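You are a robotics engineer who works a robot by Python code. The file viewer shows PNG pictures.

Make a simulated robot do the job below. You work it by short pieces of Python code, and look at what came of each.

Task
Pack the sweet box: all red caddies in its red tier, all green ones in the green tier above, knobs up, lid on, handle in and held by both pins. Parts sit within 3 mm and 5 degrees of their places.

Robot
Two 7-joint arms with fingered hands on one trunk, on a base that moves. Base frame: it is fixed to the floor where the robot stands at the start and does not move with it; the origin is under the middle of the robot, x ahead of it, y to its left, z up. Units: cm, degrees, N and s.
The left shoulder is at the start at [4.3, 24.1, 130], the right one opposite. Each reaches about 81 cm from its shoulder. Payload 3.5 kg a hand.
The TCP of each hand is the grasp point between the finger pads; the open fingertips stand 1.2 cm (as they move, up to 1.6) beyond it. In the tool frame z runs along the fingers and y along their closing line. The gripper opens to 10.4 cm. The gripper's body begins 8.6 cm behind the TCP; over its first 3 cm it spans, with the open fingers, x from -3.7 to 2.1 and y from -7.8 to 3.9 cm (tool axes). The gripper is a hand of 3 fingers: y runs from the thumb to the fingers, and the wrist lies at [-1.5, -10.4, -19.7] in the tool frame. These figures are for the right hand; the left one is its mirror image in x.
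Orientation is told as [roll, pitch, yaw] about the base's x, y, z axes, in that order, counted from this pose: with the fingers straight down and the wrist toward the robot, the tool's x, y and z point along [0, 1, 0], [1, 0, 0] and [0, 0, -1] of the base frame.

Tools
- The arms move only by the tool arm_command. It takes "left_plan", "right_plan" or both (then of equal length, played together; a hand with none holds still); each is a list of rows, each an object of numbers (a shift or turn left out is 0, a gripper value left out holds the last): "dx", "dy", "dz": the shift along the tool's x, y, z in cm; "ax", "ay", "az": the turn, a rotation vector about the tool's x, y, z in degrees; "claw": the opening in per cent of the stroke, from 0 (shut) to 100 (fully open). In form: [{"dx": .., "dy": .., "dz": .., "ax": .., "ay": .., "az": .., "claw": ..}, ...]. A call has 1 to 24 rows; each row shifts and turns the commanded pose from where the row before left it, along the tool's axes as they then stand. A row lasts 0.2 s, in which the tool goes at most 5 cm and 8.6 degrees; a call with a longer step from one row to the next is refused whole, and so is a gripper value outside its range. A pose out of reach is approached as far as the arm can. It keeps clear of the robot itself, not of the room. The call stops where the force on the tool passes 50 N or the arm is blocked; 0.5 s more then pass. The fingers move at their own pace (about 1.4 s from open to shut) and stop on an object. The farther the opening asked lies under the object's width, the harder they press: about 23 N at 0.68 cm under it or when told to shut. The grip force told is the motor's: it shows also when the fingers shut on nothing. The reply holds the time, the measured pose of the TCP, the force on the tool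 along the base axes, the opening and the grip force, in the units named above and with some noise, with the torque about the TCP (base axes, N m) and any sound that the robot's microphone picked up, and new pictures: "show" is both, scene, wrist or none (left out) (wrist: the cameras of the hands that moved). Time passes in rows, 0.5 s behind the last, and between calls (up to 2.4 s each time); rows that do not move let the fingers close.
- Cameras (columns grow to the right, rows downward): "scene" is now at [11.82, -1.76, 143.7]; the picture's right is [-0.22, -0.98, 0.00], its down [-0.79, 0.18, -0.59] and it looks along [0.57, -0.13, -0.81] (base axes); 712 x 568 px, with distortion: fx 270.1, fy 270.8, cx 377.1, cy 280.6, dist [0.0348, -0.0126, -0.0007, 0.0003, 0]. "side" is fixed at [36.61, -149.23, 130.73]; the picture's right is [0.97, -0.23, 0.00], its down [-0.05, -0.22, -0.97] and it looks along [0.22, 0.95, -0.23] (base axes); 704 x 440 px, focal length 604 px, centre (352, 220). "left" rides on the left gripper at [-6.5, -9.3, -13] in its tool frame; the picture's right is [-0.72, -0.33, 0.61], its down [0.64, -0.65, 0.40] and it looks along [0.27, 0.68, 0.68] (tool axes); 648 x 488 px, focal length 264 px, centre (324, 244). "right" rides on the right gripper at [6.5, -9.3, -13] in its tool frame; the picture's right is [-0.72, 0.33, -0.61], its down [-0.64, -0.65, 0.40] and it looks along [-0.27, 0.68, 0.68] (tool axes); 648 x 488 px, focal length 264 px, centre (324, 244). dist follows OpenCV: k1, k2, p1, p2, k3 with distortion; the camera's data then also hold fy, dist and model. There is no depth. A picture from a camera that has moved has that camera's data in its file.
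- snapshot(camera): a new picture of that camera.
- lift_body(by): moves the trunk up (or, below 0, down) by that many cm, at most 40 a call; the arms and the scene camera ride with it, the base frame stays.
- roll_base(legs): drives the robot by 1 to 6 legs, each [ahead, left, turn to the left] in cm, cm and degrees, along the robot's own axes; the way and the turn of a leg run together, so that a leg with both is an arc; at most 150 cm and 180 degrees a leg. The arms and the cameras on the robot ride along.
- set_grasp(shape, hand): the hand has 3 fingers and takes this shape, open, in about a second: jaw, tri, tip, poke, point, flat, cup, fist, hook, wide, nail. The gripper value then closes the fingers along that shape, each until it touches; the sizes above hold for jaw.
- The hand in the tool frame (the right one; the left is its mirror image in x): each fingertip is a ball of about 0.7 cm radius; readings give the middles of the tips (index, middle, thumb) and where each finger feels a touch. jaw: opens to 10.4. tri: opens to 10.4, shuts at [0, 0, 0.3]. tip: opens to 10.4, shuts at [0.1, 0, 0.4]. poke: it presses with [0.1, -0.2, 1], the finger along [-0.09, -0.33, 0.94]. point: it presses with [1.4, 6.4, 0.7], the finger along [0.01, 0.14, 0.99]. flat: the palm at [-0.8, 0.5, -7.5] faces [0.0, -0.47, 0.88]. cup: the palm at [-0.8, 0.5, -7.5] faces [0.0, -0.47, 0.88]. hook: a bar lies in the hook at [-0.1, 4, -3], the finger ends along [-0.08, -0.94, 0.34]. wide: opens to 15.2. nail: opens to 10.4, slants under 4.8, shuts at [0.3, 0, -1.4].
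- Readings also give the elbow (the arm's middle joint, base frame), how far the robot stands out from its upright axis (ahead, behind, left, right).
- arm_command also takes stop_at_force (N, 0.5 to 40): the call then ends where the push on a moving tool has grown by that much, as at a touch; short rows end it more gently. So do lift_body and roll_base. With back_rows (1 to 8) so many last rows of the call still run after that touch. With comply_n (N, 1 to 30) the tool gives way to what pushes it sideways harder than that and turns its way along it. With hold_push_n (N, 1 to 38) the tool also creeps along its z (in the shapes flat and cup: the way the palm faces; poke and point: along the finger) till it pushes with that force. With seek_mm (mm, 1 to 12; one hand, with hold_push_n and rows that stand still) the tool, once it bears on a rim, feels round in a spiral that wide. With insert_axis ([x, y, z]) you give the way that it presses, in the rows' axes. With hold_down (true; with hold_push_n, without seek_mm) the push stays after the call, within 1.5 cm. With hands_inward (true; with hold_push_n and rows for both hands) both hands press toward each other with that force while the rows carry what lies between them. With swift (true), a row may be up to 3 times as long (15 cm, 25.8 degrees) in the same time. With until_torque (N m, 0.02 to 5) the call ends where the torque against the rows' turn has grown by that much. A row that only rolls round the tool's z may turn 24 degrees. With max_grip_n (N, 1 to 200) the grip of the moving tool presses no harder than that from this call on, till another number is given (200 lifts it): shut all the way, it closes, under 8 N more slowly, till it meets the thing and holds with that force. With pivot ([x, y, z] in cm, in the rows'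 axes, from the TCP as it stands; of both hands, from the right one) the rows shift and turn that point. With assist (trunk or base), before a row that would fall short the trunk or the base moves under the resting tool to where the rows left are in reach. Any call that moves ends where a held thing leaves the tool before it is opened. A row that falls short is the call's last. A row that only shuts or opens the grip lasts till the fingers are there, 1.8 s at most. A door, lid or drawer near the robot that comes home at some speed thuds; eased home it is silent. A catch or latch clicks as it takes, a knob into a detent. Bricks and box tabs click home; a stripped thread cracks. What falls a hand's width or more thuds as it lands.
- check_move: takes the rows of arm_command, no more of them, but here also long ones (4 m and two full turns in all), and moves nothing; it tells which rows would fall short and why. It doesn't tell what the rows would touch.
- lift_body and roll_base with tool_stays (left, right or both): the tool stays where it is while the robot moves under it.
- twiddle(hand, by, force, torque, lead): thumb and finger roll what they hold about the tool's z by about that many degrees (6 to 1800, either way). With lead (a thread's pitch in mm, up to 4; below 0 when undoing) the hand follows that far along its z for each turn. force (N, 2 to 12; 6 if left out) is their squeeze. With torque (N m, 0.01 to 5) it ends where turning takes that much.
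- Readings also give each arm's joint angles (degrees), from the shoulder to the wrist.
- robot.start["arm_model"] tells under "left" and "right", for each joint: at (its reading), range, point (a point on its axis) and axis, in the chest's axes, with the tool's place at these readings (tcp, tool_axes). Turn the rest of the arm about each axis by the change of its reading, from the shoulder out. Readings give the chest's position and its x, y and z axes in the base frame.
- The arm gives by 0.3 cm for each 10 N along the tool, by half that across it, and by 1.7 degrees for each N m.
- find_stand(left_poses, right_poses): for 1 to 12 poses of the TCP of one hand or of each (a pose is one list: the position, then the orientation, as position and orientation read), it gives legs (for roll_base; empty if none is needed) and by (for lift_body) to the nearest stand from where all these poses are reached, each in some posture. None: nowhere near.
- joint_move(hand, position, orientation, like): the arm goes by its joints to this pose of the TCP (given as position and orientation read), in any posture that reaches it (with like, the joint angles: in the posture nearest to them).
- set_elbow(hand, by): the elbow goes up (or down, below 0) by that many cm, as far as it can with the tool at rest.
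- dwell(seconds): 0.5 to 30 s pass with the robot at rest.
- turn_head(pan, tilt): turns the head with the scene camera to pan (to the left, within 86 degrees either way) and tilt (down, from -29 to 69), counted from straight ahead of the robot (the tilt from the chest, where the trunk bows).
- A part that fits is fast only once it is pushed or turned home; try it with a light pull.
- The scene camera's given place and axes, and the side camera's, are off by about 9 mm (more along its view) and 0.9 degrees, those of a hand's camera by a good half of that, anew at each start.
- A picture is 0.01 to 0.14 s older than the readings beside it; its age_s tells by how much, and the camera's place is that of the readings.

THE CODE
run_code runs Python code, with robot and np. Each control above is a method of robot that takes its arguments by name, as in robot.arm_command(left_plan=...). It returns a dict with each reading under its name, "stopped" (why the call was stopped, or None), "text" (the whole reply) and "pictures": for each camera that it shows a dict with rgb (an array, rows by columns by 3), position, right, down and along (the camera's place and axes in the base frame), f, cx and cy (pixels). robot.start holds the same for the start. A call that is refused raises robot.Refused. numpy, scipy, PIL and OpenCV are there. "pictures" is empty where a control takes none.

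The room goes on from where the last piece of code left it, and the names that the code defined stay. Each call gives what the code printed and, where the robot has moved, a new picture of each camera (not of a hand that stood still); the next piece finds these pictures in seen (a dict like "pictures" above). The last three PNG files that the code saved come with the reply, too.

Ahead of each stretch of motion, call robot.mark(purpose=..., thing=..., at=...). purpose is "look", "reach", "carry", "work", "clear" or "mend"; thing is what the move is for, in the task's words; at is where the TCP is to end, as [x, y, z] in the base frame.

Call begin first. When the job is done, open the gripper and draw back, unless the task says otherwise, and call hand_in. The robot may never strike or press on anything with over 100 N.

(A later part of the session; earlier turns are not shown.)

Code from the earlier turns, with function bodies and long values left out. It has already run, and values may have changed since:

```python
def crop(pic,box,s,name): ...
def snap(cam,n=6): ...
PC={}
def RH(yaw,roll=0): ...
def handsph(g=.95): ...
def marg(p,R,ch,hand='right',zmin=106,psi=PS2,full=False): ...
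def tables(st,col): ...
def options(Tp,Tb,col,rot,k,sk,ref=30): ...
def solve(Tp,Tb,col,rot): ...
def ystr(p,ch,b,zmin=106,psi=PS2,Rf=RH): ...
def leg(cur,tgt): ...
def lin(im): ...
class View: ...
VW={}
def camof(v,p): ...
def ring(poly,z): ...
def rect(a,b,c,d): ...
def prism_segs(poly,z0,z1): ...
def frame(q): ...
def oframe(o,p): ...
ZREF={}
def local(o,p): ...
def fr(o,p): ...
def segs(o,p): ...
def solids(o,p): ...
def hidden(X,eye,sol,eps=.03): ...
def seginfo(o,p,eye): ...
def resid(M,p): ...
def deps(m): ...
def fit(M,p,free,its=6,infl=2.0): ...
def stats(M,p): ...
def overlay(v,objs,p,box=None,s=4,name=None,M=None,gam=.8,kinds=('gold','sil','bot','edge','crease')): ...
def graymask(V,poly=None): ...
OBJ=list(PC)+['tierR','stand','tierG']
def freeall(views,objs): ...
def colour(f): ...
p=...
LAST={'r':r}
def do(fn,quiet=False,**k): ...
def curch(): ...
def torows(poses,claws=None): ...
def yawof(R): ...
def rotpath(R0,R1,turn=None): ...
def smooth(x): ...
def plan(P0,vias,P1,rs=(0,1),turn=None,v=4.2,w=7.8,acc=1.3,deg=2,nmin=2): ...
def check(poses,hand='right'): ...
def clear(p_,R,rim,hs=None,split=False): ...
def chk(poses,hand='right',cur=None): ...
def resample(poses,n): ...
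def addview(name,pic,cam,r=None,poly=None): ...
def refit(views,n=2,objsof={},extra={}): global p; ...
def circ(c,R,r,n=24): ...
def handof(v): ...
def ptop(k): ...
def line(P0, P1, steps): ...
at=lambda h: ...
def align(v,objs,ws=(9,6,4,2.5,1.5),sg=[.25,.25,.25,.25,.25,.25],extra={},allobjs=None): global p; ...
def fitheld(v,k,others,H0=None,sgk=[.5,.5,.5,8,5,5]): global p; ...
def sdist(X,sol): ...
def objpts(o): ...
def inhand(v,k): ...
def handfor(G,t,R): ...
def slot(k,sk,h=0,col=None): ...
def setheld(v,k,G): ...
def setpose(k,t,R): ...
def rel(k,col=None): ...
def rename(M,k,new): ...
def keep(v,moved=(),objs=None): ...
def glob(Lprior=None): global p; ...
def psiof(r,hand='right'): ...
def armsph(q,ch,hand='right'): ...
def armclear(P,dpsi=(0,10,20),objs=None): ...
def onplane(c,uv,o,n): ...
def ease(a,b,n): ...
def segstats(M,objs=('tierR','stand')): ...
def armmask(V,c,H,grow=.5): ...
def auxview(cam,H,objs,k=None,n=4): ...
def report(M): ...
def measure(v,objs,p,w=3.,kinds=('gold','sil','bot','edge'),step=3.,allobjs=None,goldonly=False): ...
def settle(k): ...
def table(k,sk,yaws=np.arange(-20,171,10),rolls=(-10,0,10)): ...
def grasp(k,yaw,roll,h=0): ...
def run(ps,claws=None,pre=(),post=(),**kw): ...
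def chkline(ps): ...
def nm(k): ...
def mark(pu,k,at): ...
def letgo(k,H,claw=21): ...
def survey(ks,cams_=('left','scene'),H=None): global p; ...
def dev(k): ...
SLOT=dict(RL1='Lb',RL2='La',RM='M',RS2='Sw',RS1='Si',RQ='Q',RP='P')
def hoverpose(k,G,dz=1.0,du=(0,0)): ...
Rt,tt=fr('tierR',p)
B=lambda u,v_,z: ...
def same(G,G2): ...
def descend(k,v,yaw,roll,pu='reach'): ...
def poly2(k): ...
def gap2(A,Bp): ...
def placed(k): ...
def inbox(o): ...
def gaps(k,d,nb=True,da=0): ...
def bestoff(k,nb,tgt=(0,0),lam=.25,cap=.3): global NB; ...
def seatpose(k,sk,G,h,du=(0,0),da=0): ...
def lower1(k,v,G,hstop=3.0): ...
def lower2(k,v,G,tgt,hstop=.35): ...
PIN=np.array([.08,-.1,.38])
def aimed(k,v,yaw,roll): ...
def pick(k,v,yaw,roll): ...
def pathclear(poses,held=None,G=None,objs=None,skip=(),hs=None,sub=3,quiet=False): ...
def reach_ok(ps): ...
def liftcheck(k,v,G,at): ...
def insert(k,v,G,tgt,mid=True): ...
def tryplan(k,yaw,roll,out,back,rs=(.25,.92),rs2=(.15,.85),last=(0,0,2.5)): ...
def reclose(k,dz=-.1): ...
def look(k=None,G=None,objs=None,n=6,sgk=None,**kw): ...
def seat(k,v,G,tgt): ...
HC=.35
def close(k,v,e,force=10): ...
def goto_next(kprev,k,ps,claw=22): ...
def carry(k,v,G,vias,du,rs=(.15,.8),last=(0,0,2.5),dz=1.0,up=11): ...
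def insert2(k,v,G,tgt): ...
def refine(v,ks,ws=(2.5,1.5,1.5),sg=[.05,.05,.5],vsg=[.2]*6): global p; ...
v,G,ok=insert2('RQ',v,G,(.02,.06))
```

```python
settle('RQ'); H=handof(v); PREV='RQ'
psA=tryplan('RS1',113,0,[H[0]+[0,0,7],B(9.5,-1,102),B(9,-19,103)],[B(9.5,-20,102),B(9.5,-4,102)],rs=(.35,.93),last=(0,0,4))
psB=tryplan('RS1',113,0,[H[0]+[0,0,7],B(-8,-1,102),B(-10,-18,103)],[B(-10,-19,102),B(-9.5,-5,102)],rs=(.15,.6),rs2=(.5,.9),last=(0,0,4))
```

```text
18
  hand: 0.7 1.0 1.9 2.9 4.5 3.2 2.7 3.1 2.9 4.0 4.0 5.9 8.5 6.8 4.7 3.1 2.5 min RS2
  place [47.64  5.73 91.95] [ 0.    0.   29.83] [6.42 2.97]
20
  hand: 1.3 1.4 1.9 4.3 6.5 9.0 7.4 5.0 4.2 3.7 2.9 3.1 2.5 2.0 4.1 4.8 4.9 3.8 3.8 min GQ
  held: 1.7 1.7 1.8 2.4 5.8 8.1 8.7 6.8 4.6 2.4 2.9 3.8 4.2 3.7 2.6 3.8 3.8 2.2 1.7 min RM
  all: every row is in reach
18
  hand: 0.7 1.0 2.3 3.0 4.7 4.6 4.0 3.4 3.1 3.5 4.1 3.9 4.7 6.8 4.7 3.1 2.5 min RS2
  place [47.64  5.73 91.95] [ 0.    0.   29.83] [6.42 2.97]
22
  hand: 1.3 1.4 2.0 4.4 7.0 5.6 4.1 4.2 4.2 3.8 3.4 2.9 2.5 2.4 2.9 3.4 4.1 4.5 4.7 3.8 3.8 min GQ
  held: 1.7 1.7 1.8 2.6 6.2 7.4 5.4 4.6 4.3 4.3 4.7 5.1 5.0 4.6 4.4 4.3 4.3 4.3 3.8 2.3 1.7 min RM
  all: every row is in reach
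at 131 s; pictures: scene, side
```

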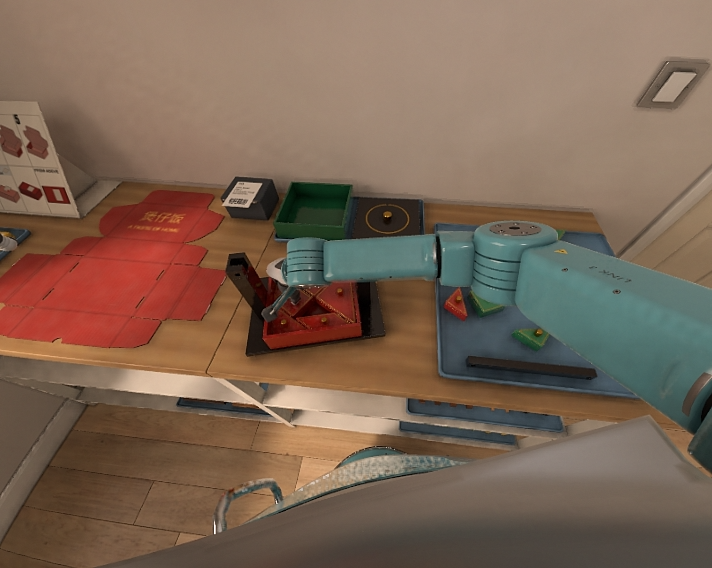

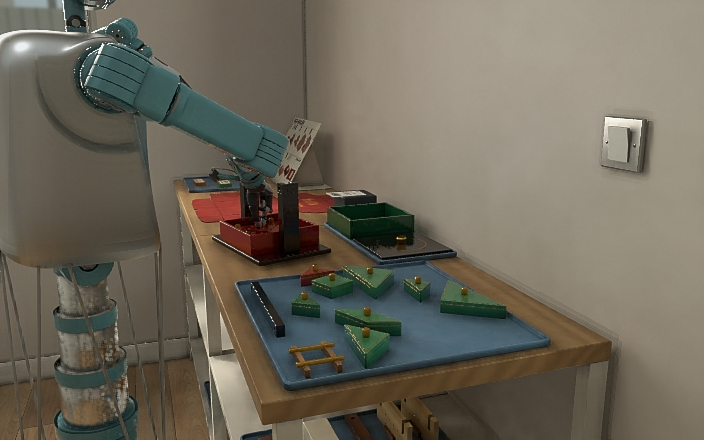

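```python
v=goto_next('RQ','RS1',psA); v,G=pick('RS1',v,113,0)
def goodgrip(G):
    kc=G[0]-G[1][:,2]*0+G[1][:,2]*HC; ok=G[0][2]<.84 and abs(kc[0]-PIN[0])<.15 and LAST['r']['right_grip_force']>3; print('   grip ok',ok,kc); return ok
ok=G is not None and goodgrip(G)
if ok: v,G,ok=carry('RS1',v,G,[B(10.5,-20,102),B(10.5,-4,102)],(0,0),rs=(.15,.8),last=(0,0,7),dz=-1.3)
if ok: refine(v,placed('RS1')); print(dev('RS1')); overlay(v,OBJ,p,(60,60,520,488),2.6,'a.png');
```

```text
opened 2.3 [None, None, [0.37, -2.54, 1.15]]
arm_command t 137.0 stop None | [57.1, -25.57, 93.34] [-0.3, 0.1, 113.1] F [-0.2, 0.0, 0.1] open 2.61 grip 0.1 
   q [57.0, 62.1, -73.3, 94.0, 108.0, -58.4, -71.5] elb [45.33, -55.66, 120.85] tips [[0.07, 2.06, 0.42], [-0.97, -0.36, -4.67], [0.01, -2.17, 0.35]] chest [10.64, -17.03, 130.15]
   > right joints allow a turn about the tool's z of: [200.0, -140.0]
r94 dv [ 0.03 -0.08  0.25 -0.11  0.14 -0.13] hand [ 57.22 -25.59  93.31] [ -0.37   0.06 113.08]
    r94/RS1:54+33g/0.11
    RS1 [ 57.18 -25.67 104.37] sd [0.02 0.01 0.26] in hand [ 0.09 -0.05  3.46]
    lx95/RL1:38+22g/0.06 lx95/RL2:43+33g/0.13 lx95/RQ:26+31g/0.18 lx95/RM:26+22g/0.28 lx95/RS2:3+5g/0.24 lx95/RP:33+35g/0.11 sx96/RL1:22+0g/0.29 sx96/RL2:35+5g/0.39 sx96/RQ:16+3g/0.27 sx96/RM:18+2g/0.32 sx96/RS2:11+0g/0.28 sx96/RP:16+4g/0.17
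    RL1 [-0.01 -0.04  0.54 -0.   -0.    0.  ] sd [0.03 0.02 0.35]
    RL2 [ 0.06  0.01 -0.74 -0.   -0.    0.  ] sd [0.02 0.02 0.24]
    RQ [ 0.03  0.1  -0.25 -0.   -0.    0.  ] sd [0.02 0.02 0.65]
    RM [-0.04  0.03 -0.15 -0.   -0.    0.  ] sd [0.04 0.07 0.37]
    RS2 [ 0.07  0.07  0.09 -0.   -0.    0.  ] sd [0.07 0.04 1.17]
    RP [ 0.01  0.03  0.57 -0.   -0.    0.  ] sd [0.02 0.03 0.29]
   hover error [ 0.01 -0.04 -0.07] samples 87
arm_command t 139.0 stop None | [57.29, -25.48, 90.39] [0.1, 0.0, 113.1] F [-0.1, -0.1, 1.2] open 2.61 grip 0.0 
   q [54.5, 59.5, -73.6, 89.9, 107.9, -57.0, -74.5] elb [45.41, -54.23, 119.38] tips [[-0.07, 1.95, 0.4], [-0.97, -0.36, -4.67], [0.01, -2.17, 0.35]] chest [10.63, -17.03, 130.15]
   > right_touch: [[0.18, 2.26, 1.29], -, -]
   > right joints allow a turn about the tool's z of: [40.0, -130.0]
r97 dv [ 0.17  0.08  0.09 -0.07 -0.08  0.  ] hand [ 57.27 -25.46  90.6 ] [  0.19   0.07 113.08]
    r97/RS1:40+29g/0.12
    RS1 [ 57.17 -25.66 104.5 ] sd [0.02 0.02 0.39] in hand [ 0.17 -0.15  0.76]
   pinch error (tool axes) [ 0.09 -0.05  0.03]
arm_command t 140.2 stop None | [57.06, -25.54, 90.39] [0.1, 0.1, 113.1] F [-0.1, 0.0, -0.1] open 0.8 grip 10.0 
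   q [54.4, 59.6, -73.6, 90.2, 107.8, -56.9, -74.3] elb [45.41, -54.82, 119.43] tips [[0.13, 0.6, 0.45], [-0.9, -0.4, -4.76], [-0.05, -1.82, 0.33]] chest [10.64, -17.04, 130.15]
   > right_touch: [[0.2, 0.28, 0.45], -, [-0.01, -1.16, 0.22]]
   > right joints allow a turn about the tool's z of: [40.0, -130.0]
    [ 57.3  -26.    89.83 105.71  -0.23   0.27] in hand [ 0.08 -0.51  0.77]
   grip ok True [ 0.08 -0.51  0.42]
20
  hand: 1.4 1.5 2.2 4.7 7.1 9.3 7.0 4.6 4.6 3.8 3.8 3.8 2.8 2.8 4.7 5.0 4.2 2.3 1.7 min GQ
  held: 1.5 1.5 1.6 2.9 6.3 8.2 8.6 6.8 4.2 3.1 3.8 4.7 4.9 2.6 2.6 4.2 1.9 1.5 0.9 min RL1
arm_command t 144.4 stop None | [47.79, 5.94, 95.19] [0.3, 0.2, 28.0] F [-0.8, 0.0, -0.1] open 0.69 grip 10.2 
   q [68.0, 6.5, -90.2, 93.3, 27.7, -84.9, 86.1] elb [47.26, -27.35, 116.77] tips [[0.22, 0.63, 0.41], [-0.87, -0.13, -5.93], [0.08, -1.57, 0.35]] chest [10.65, -17.03, 130.13]
   > right_touch: [[0.2, 0.12, 0.43], -, [0.11, -1.05, 0.17]]
   > right joints allow a turn about the tool's z of: [80.0, -130.0]
r99 dv [ 0.02 -0.02  0.01 -0.05 -0.07 -0.15] hand [47.98  5.77 95.3 ] [ 0.17  0.2  28.09]
    r99/RS1:62+27g/0.11 lx100/RS1:20+8g/0.06
    RS1 [47.52  5.66 94.55 20.94 -1.07  2.6 ] sd [0.03 0.01 0.05 0.62 0.95 0.57] in hand [ 0.11 -0.46  0.75]
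   dev [-0.02 -0.09 -0.03  3.33 -0.07  2.81]
   change in hand: 0.06 cm 2.6 deg
   RL1[ 0.02 -0.07  0.4 ] RL2[ 0.09 -0.01 -0.6 ] RQ[ 0.04  0.1  -0.32] RM[-0.05  0.06 -0.1 ] RS2[0.09 0.09 0.2 ] RP[-0.03 -0.03  0.21]
[-0.02 -0.08 -0.06  3.35 -0.05  2.82]
at 144 s; pictures: scene, right, side, a.png
```

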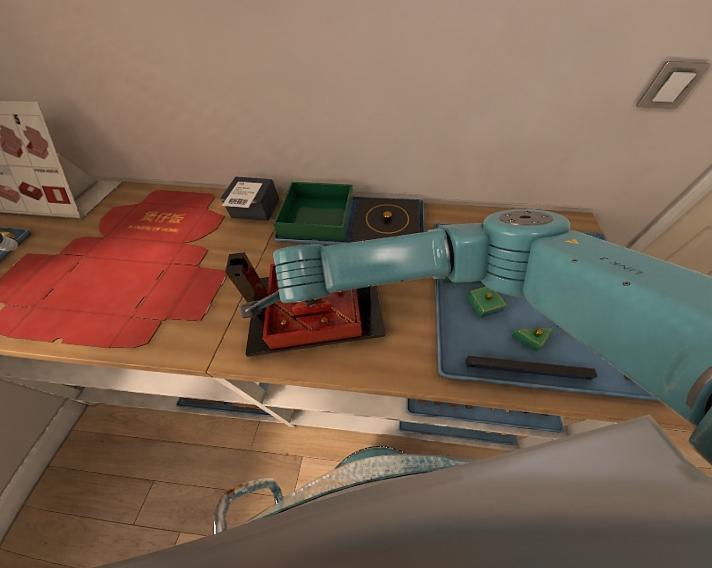

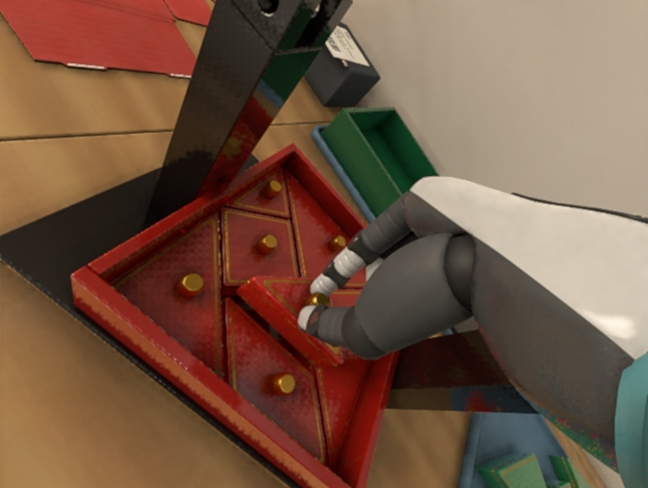

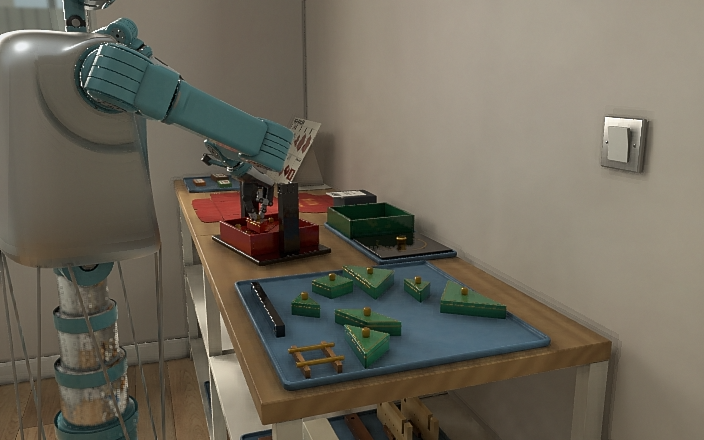

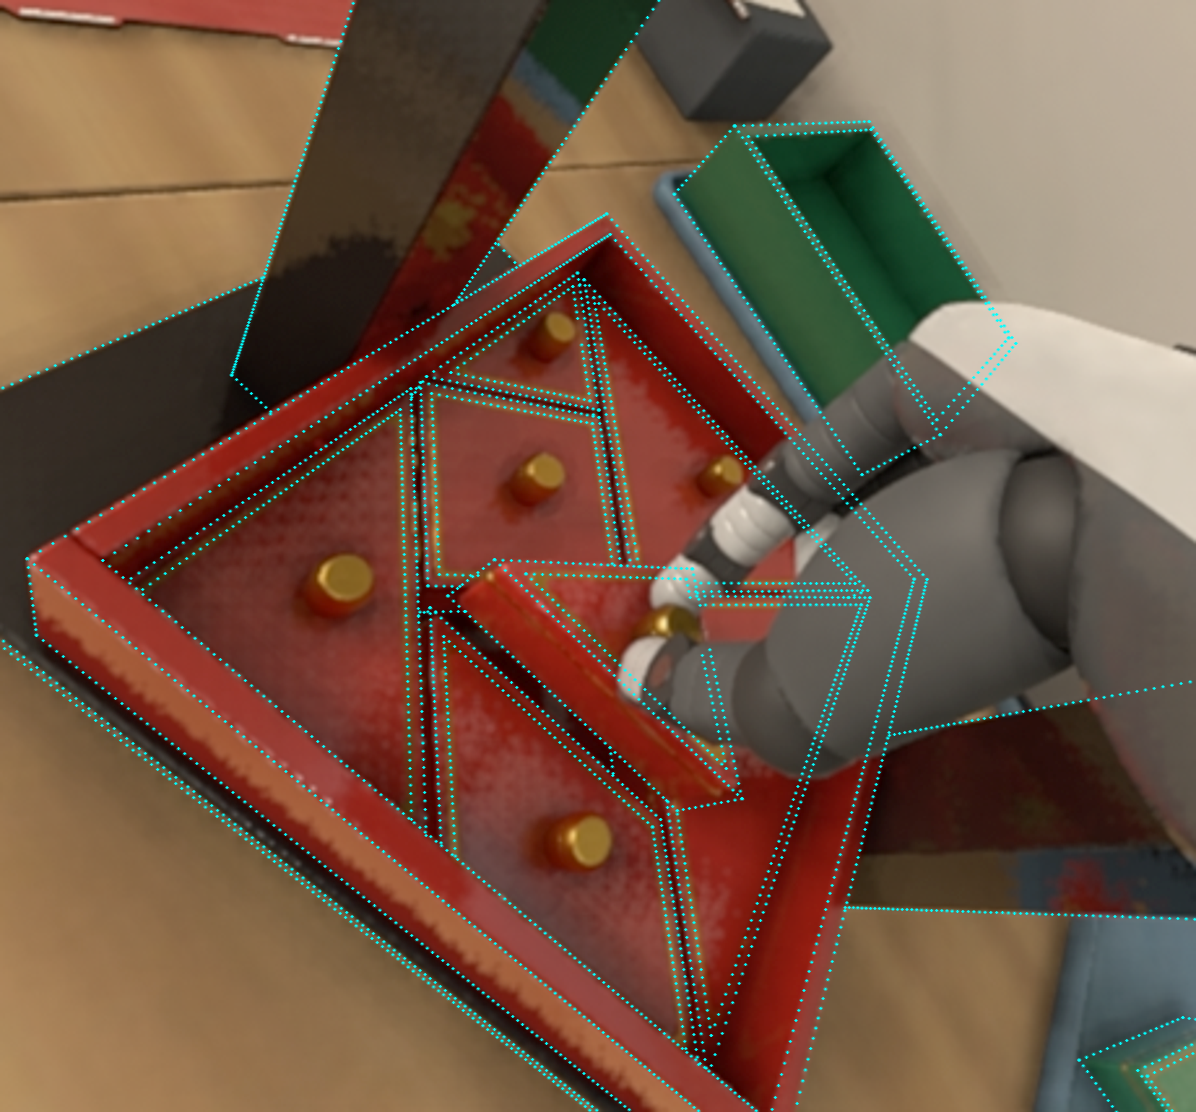

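```python
v,G,ok=insert2('RS1',v,G,(0.02,0.02))
overlay(v,OBJ,p,(60,60,520,488),2.6,'a.png');
```

```text
offset [0.04 0.02] {'RL1': 0.42, 'RL2': 0.28, 'RQ': 0.28, 'RM': 0.7, 'RP': 0.29}
  arm: psi -76 elbz 115 m28 clear 5.9; psi -61 elbz 111 m28 clear 5.9
arm_command t 146.3 stop None | [47.96, 5.98, 92.41] [-0.4, -2.9, 28.1] F [0.1, -0.2, -0.9] open 0.69 grip 10.4 
   q [66.0, 5.7, -94.2, 91.4, 22.0, -82.3, 89.3] elb [46.73, -26.95, 115.66] tips [[0.22, 0.63, 0.41], [-0.87, -0.13, -5.93], [0.08, -1.57, 0.35]] chest [10.55, -17.1, 129.98]
   > right_touch: [[0.18, 0.21, 0.47], -, [0.1, -1.14, 0.2]]
   > right joints allow a turn about the tool's z of: [70.0, -70.0]
r101 dv [ 0.11 -0.01 -0.05 -0.04 -0.08 -0.2 ] hand [48.01  5.91 92.57] [-0.39 -2.89 28.16]
    r101/RS1:26+27g/0.10 lx102/RS1:8+8g/0.10
    RS1 [47.6   5.81 91.79 21.   -0.19 -0.48] sd [0.03 0.02 0.04 0.53 0.75 1.  ] in hand [ 0.11 -0.45  0.76]
   dev [ 0.11  0.02  0.02  0.57 -0.35 -0.39]
   change in hand: 0.01 cm 0.1 deg
arm_command t 147.9 stop stopped in row 6 (right hand): the force on the tool changed by as much as was asked; the commanded pose now lies on the row's line, as far along as the tool got | [47.93, 5.94, 91.72] [0.3, -2.6, 28.1] F [0.8, -0.1, 0.6] open 0.75 grip 9.5 
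   q [65.3, 6.1, -94.1, 90.8, 21.7, -81.1, 89.3] elb [46.74, -27.15, 115.39] tips [[0.11, 0.63, 0.42], [-0.77, -0.18, -5.9], [0.08, -1.57, 0.35]] chest [10.54, -17.11, 129.98]
   > right_touch: [[0.06, 0.31, 0.34], -, [0.09, -1.05, 0.32]]
   > right joints allow a turn about the tool's z of: [70.0, -60.0]
   > stopped in row 6 (right hand): the force on the tool changed by as much as was asked; the commanded pose now lies on the row's line, as far along as the tool got
r103 dv [-0.   -0.09 -0.01 -0.04 -0.01 -0.15] hand [48.02  5.88 91.99] [ 0.23 -2.54 28.15]
    r103/RS1:25+27g/0.12 lx104/RS1:8+8g/0.20
    RS1 [47.63  5.79 91.25 18.86  0.63  0.48] sd [0.03 0.02 0.04 0.41 0.5  0.56] in hand [ 0.1  -0.42  0.73]
   dev [ 0.12 -0.01 -2.12  0.03  0.76  0.22]
at 148 s; pictures: scene, right, side, a.png
```

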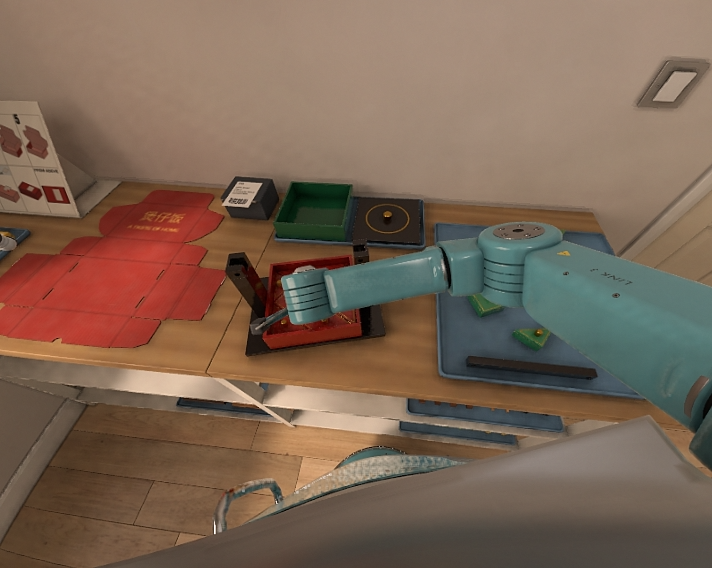

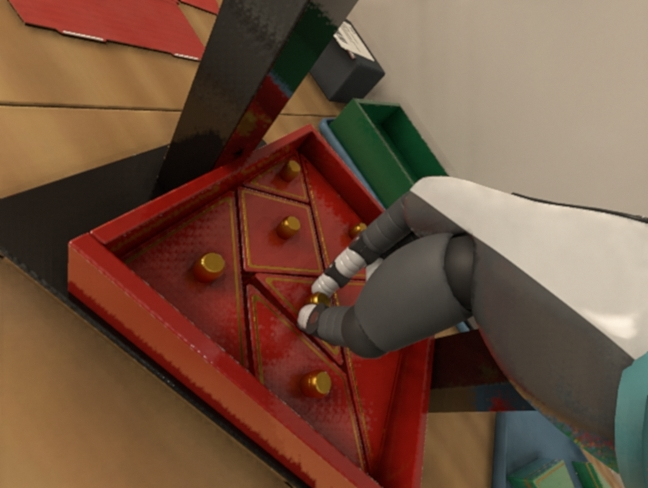

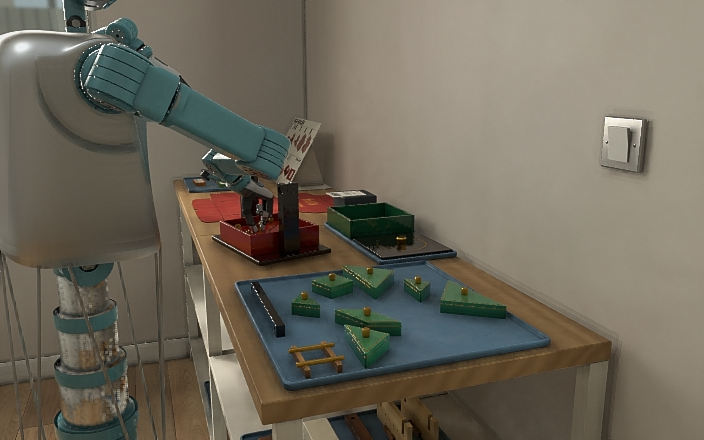

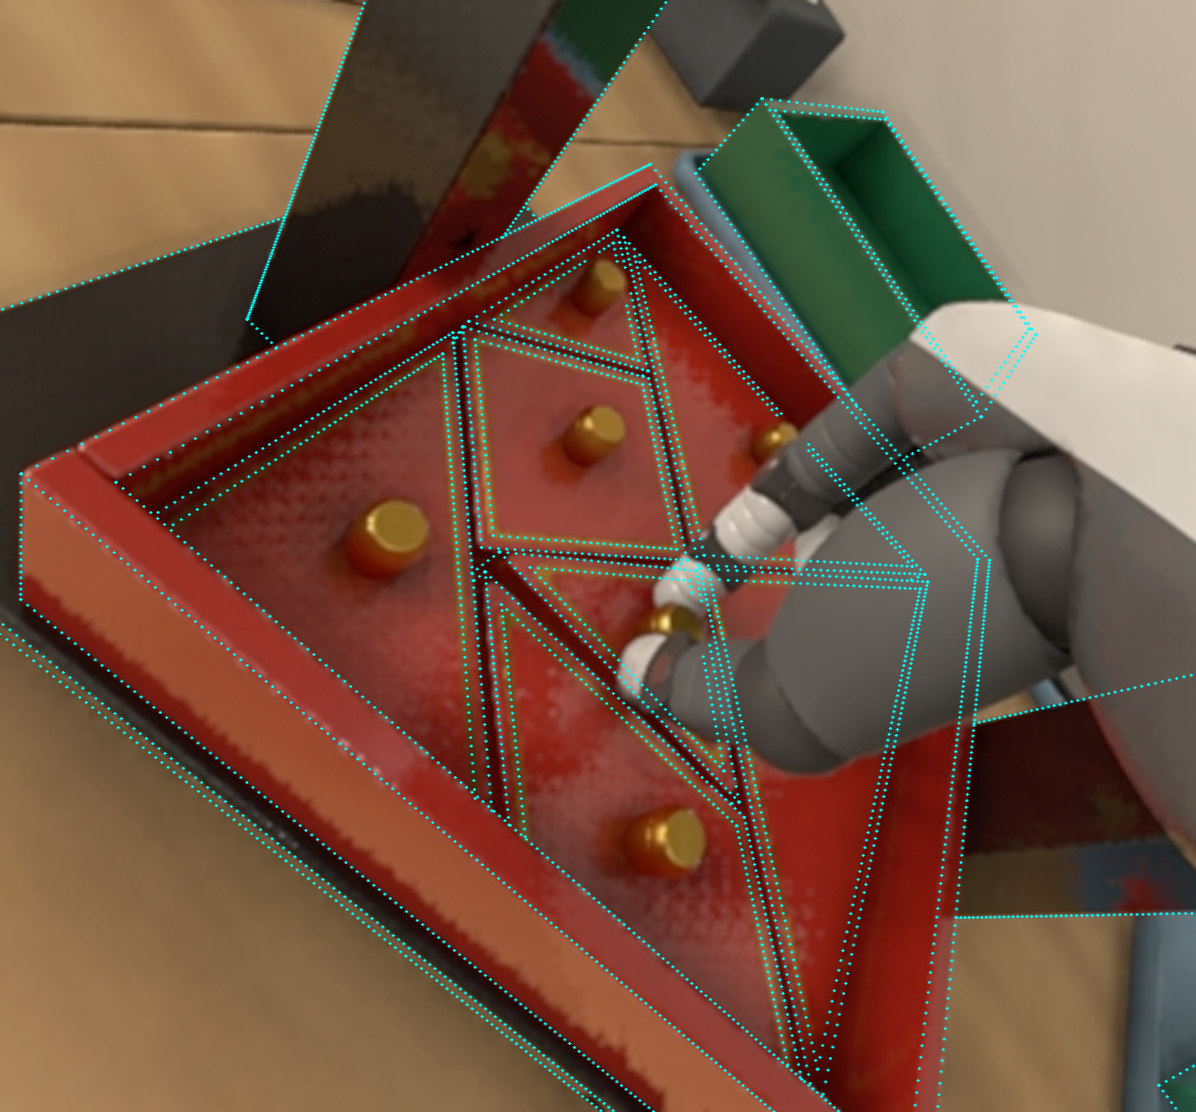

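```python
import inspect, time
names=[k for k,f in globals().items() if callable(f) and getattr(f,'__module__',None) in ('__main__',None,'builtins',globals().get('__name__')) and hasattr(f,'__code__')]
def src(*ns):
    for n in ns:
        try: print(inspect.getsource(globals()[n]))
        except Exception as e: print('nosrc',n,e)
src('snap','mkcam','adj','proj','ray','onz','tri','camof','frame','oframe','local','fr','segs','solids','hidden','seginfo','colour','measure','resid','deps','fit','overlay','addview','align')
print(p['dim'],p['tdim'],p['sdim'])
```

```text
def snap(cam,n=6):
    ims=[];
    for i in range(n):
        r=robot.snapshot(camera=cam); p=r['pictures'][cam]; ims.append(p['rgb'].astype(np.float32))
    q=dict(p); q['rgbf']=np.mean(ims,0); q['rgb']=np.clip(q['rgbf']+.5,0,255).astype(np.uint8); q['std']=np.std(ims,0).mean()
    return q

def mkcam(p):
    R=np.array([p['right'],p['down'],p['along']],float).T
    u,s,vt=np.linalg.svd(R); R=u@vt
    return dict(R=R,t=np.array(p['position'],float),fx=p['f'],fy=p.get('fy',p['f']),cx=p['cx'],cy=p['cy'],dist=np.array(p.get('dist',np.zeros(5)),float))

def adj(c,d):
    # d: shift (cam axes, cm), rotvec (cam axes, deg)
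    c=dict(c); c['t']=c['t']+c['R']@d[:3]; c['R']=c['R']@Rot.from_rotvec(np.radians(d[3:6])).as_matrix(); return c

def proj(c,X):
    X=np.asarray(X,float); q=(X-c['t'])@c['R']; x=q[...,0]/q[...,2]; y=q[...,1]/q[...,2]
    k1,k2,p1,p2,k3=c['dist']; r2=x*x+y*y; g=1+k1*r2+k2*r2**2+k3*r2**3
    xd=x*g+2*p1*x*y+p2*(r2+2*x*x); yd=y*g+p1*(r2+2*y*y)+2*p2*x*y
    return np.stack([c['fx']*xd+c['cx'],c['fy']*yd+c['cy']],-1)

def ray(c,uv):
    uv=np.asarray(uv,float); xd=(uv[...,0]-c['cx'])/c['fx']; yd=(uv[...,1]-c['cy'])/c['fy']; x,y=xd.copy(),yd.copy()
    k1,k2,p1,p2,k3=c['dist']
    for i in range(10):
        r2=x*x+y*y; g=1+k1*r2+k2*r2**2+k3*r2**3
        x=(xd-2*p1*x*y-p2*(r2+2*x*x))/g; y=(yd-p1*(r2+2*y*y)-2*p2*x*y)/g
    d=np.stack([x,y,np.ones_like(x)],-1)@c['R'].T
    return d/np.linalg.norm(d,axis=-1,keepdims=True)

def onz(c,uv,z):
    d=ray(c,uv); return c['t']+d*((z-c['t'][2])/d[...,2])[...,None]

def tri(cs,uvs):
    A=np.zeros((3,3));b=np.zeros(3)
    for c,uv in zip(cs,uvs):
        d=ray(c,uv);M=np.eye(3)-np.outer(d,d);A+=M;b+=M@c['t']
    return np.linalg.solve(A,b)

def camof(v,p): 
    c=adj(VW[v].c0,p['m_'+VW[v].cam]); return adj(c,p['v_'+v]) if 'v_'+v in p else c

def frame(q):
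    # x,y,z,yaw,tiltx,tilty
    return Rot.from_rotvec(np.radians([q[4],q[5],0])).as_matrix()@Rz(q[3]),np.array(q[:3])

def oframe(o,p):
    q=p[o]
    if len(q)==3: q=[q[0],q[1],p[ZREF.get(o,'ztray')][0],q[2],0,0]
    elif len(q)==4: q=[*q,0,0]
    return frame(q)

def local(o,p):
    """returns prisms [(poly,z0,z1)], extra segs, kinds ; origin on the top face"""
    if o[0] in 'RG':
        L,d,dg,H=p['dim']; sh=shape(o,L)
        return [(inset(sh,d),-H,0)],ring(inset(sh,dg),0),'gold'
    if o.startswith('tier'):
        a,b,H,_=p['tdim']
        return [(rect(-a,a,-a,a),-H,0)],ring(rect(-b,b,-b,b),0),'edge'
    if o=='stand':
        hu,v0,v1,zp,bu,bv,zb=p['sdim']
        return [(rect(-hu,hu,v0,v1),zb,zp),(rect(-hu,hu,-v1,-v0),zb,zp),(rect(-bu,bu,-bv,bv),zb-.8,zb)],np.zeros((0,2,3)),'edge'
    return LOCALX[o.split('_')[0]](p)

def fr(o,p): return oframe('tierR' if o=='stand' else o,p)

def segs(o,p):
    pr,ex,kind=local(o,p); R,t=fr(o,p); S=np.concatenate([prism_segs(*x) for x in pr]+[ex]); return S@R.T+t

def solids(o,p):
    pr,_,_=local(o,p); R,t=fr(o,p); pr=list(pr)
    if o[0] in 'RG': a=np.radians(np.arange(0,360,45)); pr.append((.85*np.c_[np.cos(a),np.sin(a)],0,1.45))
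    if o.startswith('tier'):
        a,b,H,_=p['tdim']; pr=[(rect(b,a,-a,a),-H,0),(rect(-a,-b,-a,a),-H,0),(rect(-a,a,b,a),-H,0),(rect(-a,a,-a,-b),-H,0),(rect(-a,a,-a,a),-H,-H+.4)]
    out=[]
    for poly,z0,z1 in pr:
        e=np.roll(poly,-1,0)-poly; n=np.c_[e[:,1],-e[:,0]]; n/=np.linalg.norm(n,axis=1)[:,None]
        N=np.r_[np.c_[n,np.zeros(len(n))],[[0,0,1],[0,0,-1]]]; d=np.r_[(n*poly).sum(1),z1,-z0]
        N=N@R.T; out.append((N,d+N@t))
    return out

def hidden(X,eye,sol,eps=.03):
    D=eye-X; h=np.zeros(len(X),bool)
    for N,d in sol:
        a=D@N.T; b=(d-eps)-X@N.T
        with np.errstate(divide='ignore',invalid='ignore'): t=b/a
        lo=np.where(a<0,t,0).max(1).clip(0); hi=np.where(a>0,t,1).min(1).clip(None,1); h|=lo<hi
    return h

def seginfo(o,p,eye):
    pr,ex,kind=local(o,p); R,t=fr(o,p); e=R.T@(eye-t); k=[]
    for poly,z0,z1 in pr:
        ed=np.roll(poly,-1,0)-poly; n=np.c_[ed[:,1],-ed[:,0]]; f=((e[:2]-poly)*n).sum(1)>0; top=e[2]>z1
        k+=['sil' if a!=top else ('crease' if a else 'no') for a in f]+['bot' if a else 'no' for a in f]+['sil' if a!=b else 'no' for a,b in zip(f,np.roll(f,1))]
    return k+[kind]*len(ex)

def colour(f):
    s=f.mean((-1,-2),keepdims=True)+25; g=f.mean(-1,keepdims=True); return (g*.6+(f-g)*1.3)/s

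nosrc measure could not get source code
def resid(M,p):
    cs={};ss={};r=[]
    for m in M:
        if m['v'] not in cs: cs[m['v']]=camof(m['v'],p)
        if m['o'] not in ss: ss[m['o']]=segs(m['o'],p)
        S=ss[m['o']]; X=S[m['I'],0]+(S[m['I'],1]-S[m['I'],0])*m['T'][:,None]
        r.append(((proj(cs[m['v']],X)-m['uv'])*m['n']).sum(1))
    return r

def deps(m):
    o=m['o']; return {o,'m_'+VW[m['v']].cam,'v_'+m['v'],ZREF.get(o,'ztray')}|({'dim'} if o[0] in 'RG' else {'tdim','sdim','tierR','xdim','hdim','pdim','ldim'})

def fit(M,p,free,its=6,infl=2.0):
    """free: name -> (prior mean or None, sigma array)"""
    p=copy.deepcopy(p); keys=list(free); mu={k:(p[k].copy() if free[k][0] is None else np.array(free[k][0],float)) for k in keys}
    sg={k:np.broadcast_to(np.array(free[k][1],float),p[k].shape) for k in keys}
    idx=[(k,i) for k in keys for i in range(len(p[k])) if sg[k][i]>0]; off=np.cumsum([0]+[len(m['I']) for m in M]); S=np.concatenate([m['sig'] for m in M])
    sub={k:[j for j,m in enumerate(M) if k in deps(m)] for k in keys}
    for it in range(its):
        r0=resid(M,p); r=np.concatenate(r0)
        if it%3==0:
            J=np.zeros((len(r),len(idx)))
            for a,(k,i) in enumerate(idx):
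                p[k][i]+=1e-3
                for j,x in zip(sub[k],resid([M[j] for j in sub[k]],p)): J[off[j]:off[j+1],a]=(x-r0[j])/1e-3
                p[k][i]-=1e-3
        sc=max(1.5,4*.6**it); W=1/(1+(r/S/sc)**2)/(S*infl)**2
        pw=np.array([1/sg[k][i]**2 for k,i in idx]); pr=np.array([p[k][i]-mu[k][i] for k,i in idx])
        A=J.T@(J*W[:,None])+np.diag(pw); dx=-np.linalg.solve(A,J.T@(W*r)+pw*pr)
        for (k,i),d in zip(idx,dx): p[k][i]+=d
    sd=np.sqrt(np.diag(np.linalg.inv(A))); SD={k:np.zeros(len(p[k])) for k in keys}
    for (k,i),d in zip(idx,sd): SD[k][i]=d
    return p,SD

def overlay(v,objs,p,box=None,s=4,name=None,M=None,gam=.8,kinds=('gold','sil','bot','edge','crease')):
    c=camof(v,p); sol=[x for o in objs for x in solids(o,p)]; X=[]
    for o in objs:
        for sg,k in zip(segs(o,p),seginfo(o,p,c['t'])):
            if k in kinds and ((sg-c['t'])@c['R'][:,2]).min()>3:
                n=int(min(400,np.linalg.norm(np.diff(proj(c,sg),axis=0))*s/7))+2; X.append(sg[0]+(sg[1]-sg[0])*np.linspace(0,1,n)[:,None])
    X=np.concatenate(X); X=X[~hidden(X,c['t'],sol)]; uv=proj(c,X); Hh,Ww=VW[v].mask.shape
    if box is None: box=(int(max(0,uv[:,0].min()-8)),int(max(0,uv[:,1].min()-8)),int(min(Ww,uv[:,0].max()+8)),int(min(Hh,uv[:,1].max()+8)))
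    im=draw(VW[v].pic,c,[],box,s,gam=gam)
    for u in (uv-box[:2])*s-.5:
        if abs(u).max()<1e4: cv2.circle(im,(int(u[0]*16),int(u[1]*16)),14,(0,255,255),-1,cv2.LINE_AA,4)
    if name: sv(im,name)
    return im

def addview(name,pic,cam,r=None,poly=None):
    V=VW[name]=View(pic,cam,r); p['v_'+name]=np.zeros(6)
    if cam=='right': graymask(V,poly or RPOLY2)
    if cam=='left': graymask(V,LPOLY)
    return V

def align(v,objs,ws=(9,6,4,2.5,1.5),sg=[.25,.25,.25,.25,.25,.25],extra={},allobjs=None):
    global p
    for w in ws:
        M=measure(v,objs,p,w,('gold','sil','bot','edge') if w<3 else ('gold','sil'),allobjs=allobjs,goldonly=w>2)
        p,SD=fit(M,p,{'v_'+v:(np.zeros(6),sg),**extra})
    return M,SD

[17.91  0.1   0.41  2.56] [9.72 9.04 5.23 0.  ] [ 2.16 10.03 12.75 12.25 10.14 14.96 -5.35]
at 148 s; pictures: none, as the robot has not moved
```

```python
ps_=snap('scene',6); pd_=snap('side',6); pl_=snap('left',6)
crop(ps_,(0,0,712,568),2,'a.png'); crop(pd_,(100,100,600,400),3,'b.png'); crop(pl_,(0,0,648,488),2,'c.png')
print([ (k,VW[k].cam) for k in VW][:40])
```

```text
[('scene0', 'scene'), ('side0', 'side'), ('left0', 'left'), ('right0', 'right'), ('scene2', 'scene'), ('right2', 'right'), ('left2', 'left'), ('right3', 'right'), ('left3', 'left'), ('r4', 'right'), ('r5', 'right'), ('r6', 'right'), ('r7', 'right'), ('r8', 'right'), ('r9', 'right'), ('r10', 'right'), ('lx11', 'left'), ('sx12', 'scene'), ('r13', 'right'), ('lx14', 'left'), ('sx15', 'scene'), ('r16', 'right'), ('lx17', 'left'), ('sx18', 'scene'), ('r19', 'right'), ('lx20', 'left'), ('sx21', 'scene'), ('r22', 'right'), ('r23', 'right'), ('r24', 'right'), ('r25', 'right'), ('r26', 'right'), ('r27', 'right'), ('r28', 'right'), ('r29', 'right'), ('r30', 'right'), ('r31', 'right'), ('lx32', 'left'),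 ('r33', 'right'), ('lx34', 'left')]
at 148 s; pictures: a.png, b.png, c.png
```

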